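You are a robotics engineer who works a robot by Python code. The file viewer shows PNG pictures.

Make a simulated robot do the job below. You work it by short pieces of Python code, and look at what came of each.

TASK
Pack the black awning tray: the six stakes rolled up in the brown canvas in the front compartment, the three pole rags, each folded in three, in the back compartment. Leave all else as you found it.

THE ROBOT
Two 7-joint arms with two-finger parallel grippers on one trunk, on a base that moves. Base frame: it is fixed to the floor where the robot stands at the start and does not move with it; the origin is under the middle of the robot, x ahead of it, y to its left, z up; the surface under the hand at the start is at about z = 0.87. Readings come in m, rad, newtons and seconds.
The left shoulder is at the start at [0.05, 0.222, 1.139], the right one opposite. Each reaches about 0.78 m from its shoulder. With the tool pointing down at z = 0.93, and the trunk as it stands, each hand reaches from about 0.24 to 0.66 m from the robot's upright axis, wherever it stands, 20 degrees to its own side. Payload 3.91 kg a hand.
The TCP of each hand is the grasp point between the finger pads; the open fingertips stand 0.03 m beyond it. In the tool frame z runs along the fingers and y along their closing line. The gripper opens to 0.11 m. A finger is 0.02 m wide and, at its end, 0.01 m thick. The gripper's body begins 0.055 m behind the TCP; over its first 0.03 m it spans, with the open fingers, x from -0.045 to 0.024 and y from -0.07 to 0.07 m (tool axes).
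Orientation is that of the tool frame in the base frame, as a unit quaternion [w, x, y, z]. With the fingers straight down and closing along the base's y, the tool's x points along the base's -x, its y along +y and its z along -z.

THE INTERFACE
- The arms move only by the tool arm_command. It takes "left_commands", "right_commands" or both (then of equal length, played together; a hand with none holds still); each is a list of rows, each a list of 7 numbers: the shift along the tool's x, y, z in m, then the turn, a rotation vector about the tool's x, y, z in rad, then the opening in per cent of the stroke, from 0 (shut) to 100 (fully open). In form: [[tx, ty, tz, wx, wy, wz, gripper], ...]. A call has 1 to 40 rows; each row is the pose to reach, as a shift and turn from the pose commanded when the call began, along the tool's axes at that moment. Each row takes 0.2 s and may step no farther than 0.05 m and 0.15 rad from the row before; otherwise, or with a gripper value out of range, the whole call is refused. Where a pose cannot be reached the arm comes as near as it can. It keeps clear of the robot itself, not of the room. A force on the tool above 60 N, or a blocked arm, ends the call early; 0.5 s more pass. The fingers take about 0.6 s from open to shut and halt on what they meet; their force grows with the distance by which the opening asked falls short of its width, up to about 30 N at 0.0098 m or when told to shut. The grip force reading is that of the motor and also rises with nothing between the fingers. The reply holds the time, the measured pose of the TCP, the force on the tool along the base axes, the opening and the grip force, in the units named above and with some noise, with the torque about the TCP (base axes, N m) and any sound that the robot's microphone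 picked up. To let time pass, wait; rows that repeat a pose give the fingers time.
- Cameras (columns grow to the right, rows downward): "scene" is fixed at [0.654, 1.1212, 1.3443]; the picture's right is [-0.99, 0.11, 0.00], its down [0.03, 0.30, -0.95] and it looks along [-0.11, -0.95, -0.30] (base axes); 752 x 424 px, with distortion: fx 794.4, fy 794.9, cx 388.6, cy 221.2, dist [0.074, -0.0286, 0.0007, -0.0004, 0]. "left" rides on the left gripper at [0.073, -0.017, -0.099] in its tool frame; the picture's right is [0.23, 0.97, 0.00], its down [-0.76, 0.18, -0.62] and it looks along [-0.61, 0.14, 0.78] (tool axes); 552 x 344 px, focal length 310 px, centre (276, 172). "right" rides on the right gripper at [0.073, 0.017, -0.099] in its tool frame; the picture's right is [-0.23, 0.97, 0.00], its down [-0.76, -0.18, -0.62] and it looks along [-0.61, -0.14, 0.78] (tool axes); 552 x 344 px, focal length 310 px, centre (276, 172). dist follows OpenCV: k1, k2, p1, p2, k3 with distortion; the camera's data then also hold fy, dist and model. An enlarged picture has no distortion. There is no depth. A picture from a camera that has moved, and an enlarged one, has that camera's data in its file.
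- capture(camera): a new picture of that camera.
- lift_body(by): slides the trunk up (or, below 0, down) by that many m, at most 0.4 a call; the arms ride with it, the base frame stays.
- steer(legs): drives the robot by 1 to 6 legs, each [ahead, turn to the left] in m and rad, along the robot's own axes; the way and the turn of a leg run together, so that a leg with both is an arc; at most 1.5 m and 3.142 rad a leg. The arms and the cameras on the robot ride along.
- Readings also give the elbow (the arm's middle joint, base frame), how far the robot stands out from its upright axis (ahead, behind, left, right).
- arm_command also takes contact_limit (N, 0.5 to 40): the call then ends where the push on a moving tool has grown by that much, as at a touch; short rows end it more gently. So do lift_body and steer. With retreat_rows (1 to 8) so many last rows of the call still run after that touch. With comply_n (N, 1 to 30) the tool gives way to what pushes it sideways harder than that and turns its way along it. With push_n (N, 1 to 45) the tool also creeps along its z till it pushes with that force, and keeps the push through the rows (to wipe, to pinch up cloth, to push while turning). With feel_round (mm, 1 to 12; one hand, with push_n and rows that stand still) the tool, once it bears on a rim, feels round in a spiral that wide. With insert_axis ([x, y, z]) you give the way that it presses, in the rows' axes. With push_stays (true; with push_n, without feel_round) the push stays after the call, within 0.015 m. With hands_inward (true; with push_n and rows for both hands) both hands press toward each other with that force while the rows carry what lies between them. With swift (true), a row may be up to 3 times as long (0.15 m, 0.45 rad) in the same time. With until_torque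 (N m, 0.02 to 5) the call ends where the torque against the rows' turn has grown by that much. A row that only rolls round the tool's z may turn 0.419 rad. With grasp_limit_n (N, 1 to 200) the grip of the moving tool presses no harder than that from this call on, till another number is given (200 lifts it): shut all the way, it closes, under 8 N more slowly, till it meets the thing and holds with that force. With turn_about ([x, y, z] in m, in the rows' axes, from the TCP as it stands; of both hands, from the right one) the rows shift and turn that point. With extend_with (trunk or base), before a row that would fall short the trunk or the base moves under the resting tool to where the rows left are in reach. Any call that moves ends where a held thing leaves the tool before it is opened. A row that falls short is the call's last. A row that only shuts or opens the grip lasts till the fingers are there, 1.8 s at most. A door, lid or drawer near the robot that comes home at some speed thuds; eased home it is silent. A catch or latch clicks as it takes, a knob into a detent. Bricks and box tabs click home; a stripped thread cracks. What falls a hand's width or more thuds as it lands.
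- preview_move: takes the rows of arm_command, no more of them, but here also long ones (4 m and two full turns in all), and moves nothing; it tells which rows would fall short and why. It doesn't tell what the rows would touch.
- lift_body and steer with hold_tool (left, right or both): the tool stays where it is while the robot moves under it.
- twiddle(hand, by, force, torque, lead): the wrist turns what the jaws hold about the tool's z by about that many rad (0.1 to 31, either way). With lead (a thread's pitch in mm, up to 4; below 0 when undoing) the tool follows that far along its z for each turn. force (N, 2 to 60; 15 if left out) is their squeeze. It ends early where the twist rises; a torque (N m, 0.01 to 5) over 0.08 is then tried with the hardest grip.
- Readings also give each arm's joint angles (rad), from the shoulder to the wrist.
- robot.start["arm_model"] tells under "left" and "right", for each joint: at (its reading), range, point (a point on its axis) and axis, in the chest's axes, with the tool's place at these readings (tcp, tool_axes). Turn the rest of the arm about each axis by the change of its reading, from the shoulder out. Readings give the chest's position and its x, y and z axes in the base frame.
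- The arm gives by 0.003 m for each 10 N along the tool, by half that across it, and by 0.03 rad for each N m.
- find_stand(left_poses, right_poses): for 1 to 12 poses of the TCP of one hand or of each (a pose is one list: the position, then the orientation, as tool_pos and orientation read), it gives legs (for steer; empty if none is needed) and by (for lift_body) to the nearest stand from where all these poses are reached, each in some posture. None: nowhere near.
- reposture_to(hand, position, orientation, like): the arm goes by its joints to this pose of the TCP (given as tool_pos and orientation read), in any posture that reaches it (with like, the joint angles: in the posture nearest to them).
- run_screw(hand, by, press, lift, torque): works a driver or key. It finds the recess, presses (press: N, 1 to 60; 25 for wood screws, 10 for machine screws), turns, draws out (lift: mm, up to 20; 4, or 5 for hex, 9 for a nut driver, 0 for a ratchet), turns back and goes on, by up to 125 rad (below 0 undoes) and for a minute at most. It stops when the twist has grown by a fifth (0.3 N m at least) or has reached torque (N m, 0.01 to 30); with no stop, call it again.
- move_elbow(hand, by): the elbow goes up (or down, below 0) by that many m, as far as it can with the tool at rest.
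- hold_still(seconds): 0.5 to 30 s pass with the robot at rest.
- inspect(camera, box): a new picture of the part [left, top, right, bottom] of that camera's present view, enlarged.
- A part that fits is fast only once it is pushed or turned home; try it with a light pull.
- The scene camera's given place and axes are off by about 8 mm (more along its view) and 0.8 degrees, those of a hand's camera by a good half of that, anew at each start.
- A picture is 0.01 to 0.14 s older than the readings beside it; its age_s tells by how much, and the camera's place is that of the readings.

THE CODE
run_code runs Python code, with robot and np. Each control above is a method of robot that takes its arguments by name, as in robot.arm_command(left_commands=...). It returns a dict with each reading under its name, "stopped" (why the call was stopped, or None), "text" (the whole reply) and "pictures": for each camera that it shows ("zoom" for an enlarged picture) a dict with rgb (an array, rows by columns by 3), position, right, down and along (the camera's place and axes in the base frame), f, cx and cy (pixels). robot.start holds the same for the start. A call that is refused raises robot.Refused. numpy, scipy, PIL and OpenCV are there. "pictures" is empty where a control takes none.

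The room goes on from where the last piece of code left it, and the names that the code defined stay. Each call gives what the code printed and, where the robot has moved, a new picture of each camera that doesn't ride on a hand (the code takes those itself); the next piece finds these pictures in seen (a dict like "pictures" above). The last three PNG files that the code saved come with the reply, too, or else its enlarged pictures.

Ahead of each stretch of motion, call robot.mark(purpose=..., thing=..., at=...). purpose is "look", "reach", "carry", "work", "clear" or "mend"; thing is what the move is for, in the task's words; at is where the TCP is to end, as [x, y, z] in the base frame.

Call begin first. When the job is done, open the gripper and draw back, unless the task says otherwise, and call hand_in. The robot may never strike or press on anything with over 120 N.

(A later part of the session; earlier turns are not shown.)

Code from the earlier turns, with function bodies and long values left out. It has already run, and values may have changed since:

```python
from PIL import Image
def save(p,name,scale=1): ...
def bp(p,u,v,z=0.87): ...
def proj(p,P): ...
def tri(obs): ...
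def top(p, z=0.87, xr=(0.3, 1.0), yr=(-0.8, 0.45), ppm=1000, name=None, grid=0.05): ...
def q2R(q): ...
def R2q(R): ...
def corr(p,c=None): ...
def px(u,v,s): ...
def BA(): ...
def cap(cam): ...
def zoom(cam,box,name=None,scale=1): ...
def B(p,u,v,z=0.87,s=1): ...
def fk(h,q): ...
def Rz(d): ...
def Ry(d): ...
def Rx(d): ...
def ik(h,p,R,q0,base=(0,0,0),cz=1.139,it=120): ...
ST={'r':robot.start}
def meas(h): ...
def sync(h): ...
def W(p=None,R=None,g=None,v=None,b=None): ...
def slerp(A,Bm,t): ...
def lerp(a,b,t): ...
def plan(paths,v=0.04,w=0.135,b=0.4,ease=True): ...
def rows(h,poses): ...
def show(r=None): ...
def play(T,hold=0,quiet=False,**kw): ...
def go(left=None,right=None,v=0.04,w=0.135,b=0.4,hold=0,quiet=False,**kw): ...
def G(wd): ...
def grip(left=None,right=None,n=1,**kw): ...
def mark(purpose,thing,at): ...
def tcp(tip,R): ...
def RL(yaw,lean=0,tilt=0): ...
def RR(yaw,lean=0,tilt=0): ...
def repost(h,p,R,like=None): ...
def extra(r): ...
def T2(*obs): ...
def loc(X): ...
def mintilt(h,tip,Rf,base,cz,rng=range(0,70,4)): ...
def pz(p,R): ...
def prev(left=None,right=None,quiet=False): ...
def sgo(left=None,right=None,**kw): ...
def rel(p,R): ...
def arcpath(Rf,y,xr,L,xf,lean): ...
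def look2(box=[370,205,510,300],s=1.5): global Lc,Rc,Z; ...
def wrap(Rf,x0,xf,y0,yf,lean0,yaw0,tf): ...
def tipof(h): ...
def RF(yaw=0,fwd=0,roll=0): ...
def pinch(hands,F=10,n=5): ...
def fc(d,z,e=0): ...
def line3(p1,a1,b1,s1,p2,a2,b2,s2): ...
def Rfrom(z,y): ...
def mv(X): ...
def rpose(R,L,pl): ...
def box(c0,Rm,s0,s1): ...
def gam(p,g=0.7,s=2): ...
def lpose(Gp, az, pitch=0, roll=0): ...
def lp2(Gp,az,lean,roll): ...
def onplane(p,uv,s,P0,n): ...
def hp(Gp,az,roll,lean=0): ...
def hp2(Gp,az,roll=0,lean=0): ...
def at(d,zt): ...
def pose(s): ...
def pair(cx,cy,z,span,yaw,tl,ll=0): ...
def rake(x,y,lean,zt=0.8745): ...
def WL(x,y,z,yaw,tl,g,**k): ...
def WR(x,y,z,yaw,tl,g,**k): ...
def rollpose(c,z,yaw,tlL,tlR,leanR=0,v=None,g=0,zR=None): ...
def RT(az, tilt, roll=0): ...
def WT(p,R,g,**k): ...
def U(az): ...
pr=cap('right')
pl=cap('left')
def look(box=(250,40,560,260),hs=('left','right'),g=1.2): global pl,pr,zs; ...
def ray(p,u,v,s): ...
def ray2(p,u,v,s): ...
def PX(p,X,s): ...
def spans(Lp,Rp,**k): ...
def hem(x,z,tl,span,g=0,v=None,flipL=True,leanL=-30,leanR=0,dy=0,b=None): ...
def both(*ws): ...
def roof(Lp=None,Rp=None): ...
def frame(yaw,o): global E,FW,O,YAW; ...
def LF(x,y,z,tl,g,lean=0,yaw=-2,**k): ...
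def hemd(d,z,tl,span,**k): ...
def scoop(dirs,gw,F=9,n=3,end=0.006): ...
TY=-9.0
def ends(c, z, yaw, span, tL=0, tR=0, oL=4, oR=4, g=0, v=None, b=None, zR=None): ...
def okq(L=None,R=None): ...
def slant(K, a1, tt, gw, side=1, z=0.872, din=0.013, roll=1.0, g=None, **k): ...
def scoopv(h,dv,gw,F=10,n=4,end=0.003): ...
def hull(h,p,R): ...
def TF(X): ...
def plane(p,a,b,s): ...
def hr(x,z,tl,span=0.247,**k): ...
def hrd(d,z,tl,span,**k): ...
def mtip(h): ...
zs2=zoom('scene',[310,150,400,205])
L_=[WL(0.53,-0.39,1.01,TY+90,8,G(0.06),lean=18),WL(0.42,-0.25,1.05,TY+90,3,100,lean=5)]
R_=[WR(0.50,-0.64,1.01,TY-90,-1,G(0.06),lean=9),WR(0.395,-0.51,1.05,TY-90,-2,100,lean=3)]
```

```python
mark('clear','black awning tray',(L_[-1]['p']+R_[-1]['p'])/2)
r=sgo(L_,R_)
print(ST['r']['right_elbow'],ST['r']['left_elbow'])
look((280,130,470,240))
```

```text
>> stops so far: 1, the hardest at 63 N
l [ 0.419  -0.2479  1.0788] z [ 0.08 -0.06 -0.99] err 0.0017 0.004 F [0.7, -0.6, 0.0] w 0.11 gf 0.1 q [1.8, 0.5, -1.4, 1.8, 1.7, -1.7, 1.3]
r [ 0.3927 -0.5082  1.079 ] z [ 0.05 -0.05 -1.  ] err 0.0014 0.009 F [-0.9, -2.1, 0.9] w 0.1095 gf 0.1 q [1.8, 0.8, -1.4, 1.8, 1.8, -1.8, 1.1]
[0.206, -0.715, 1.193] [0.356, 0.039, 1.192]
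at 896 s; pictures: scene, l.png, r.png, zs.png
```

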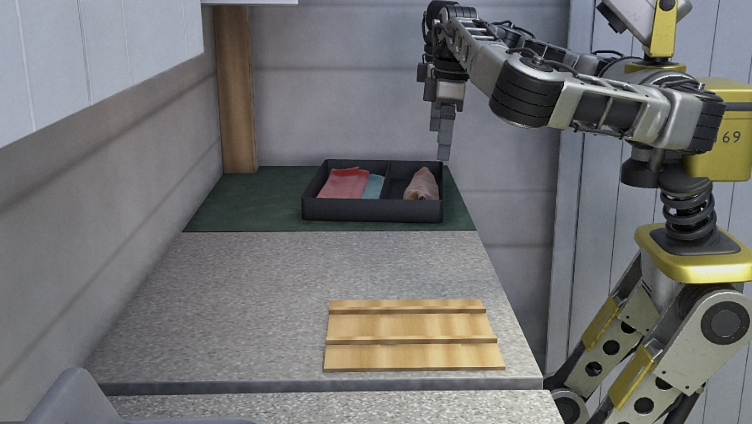

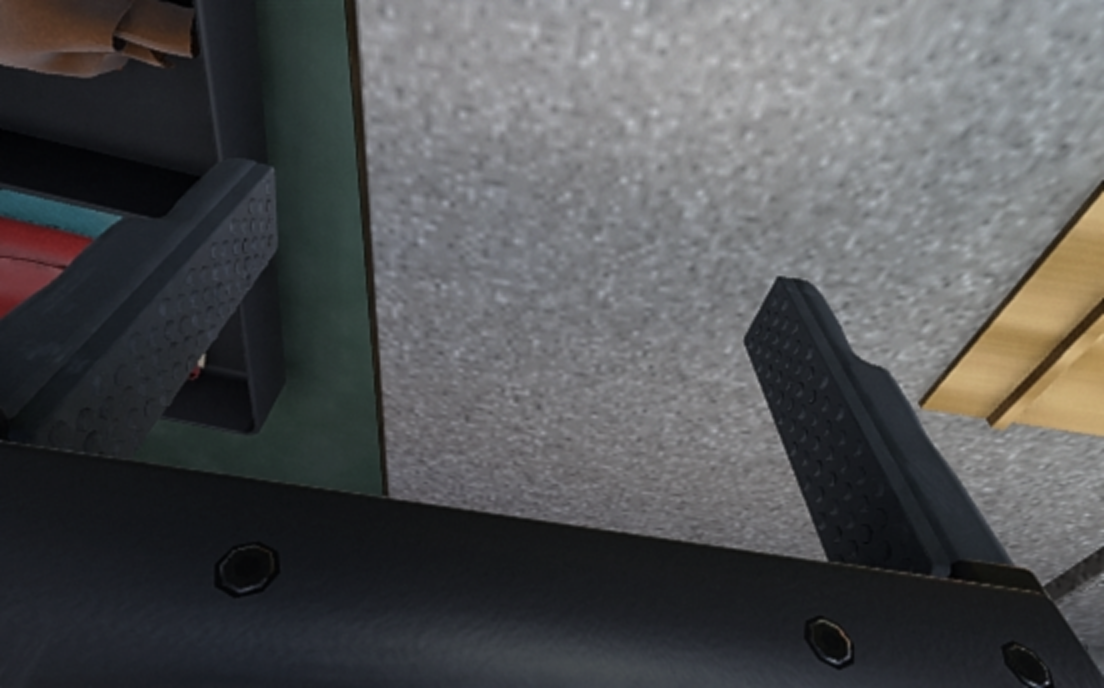

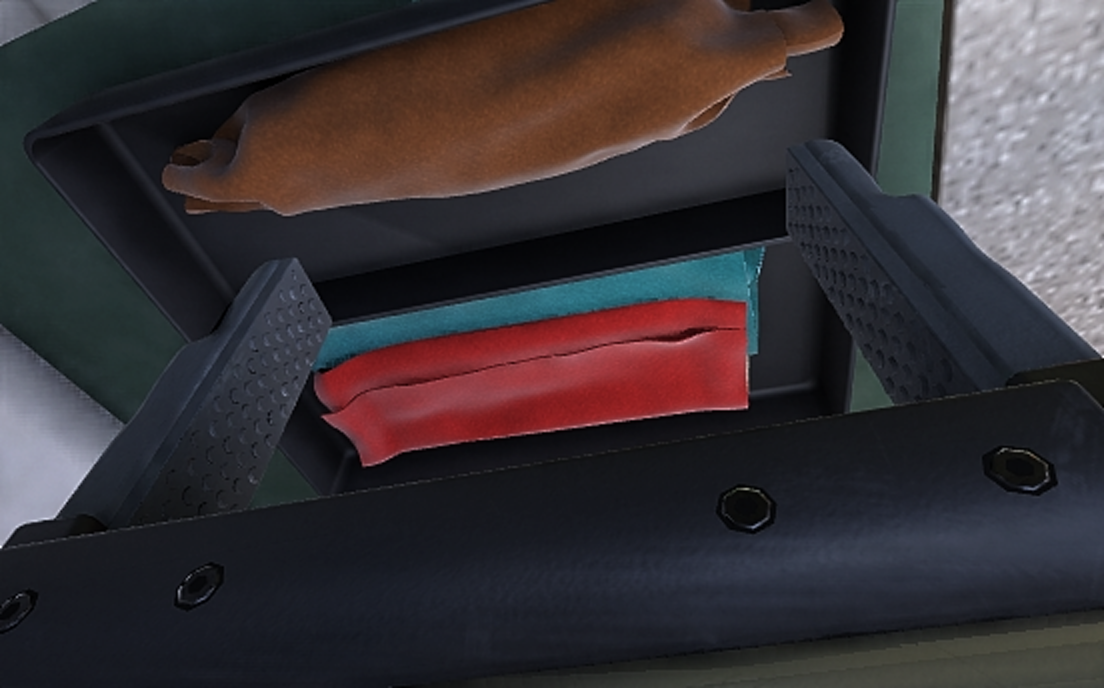

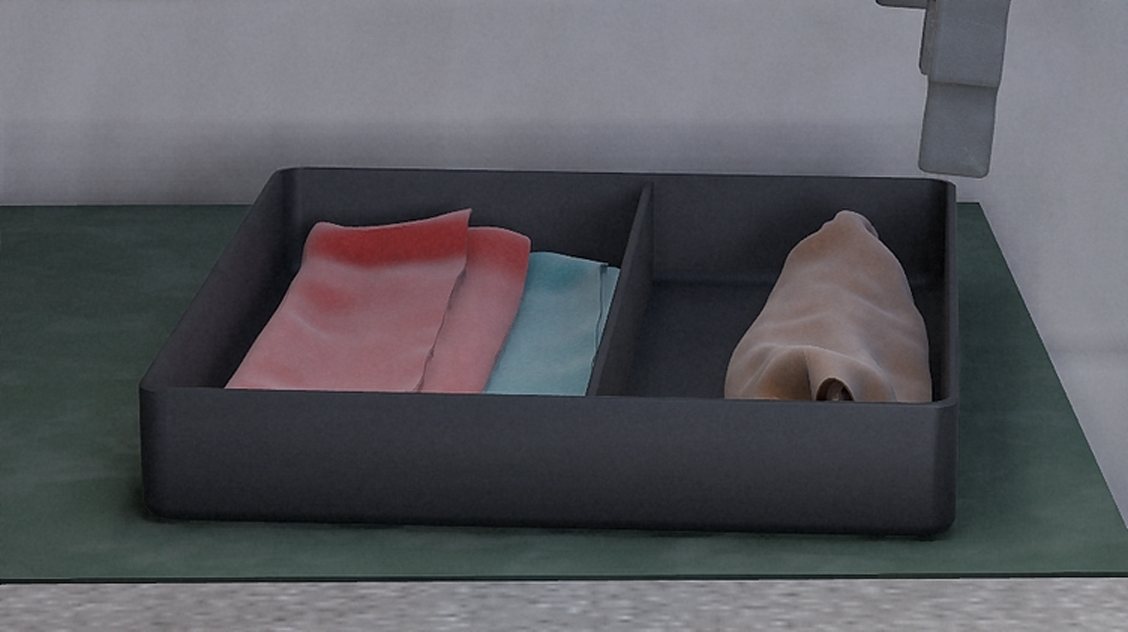

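```python
a0=zoom('right',[0,0,480,270])
r=robot.hold_still(seconds=3)
a1=zoom('right',[0,0,480,270]); Image.fromarray(gam(a1,1.5,2)).save('a1.png')
d=np.abs(a0['rgb'].astype(float)-a1['rgb'].astype(float)).mean(); print('mean change',d)
s1=cap('scene')['rgb']; s0=robot.start['pictures']['scene']['rgb']
Image.fromarray(np.vstack([s0,s1])).resize((1128,1272)).save('cmp.png')
print(r['text'][-700:])
```

```text
mean change 2.433609987641838
33, -1.749, 1.302]
left_elbow: [0.356, 0.038, 1.191]
right_tool_pos: [0.3931, -0.5085, 1.0789]
right_orientation: [0.026, 0.082, 0.996, -0.02]
right_wrist_force: [-0.6, -2.2, 1.0]
right_mean force: [-0.75, -2.15, 1.11]
right_moment: [0.38, -0.09, -0.16]
right_gripper_width: 0.1095
right_finger_force: 0.0
right_joint angles: [1.833, 0.819, -1.449, 1.843, 1.766, -1.826, 1.094]
right_elbow: [0.206, -0.715, 1.193]
trunk travel left (down, up): [-0.376, 0.107]
robot x, y, heading: [-0.0023, -0.2614, -0.121]
stands out: [0.46, 0.29, 0.4, 0.49]
chest position: [-0.0006, -0.2604, 1.1341]
chest axes: [[0.9927, -0.1205, 0.0], [0.1205, 0.9927, 0.0], [0.0, 0.0, 1.0]]
stops so far: 1, the hardest at 63 N
at 899 s; pictures: scene, a1.png, cmp.png
```

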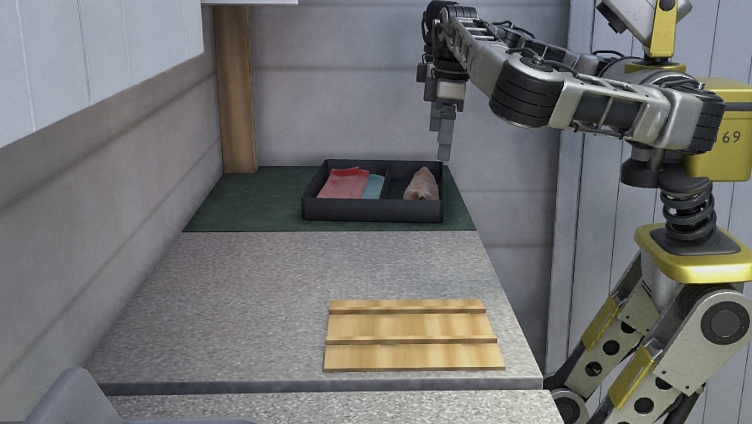

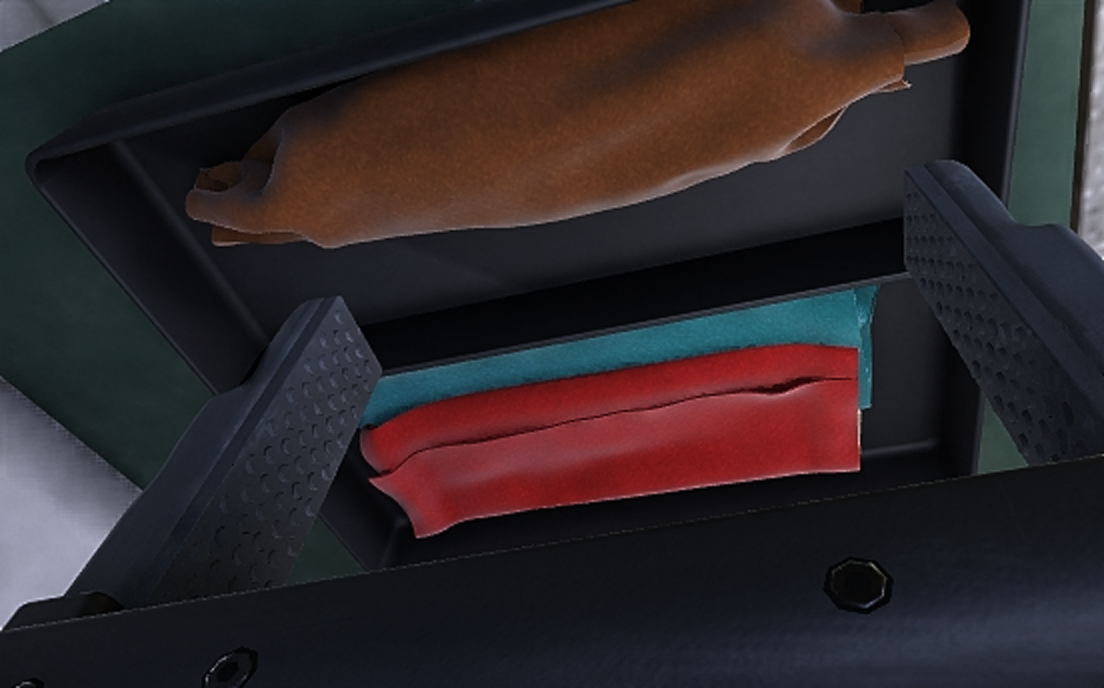

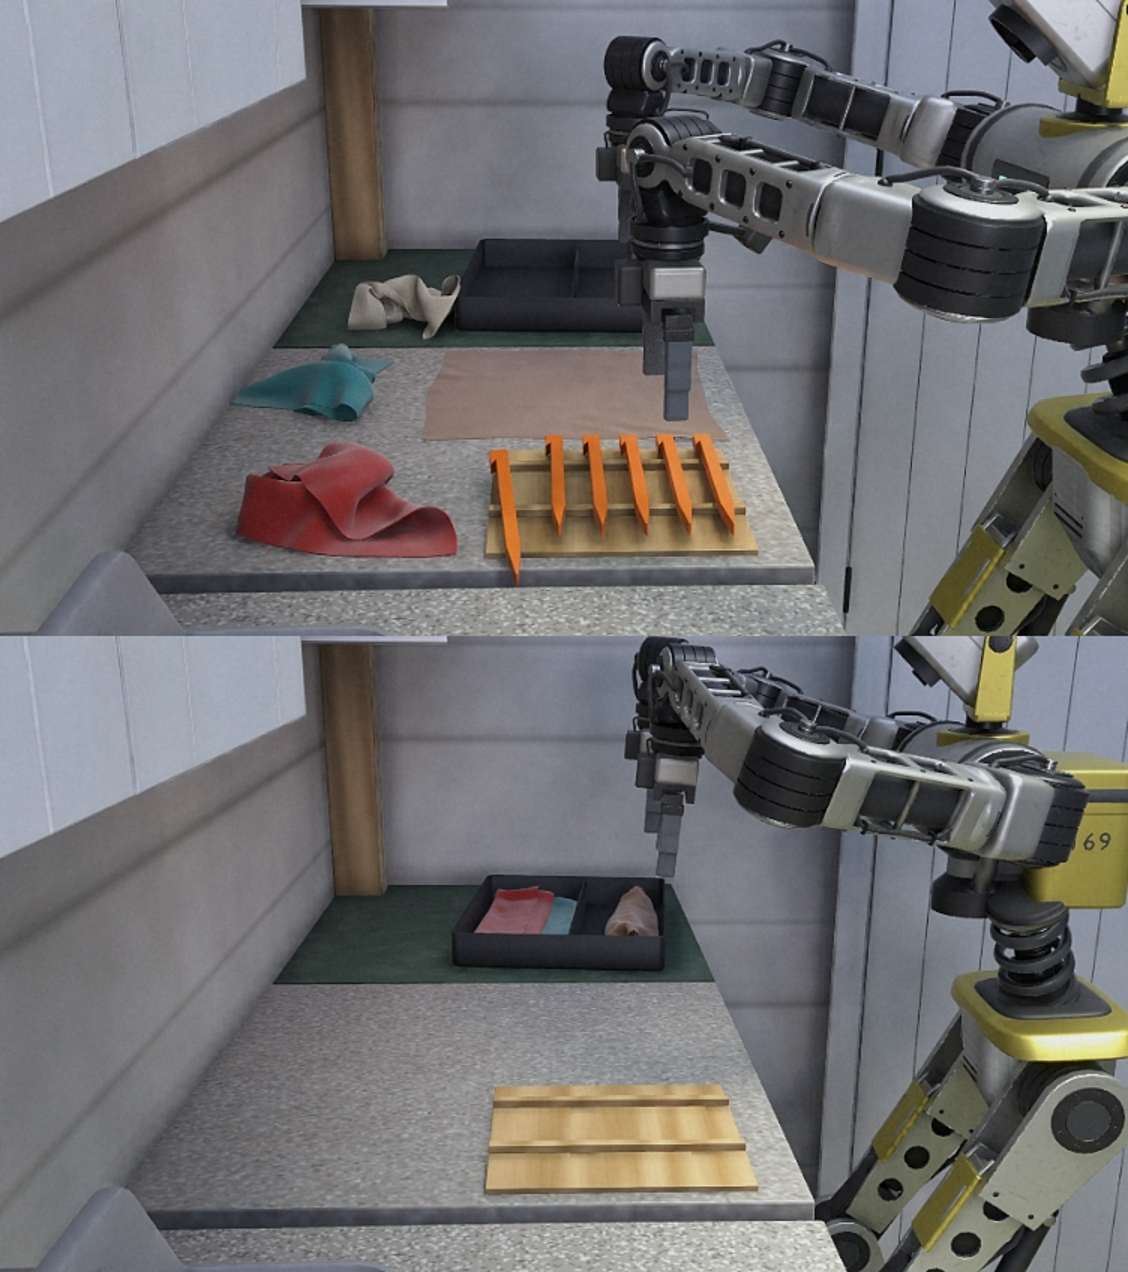

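Request:
hand_in()

```text
Handed in.
```

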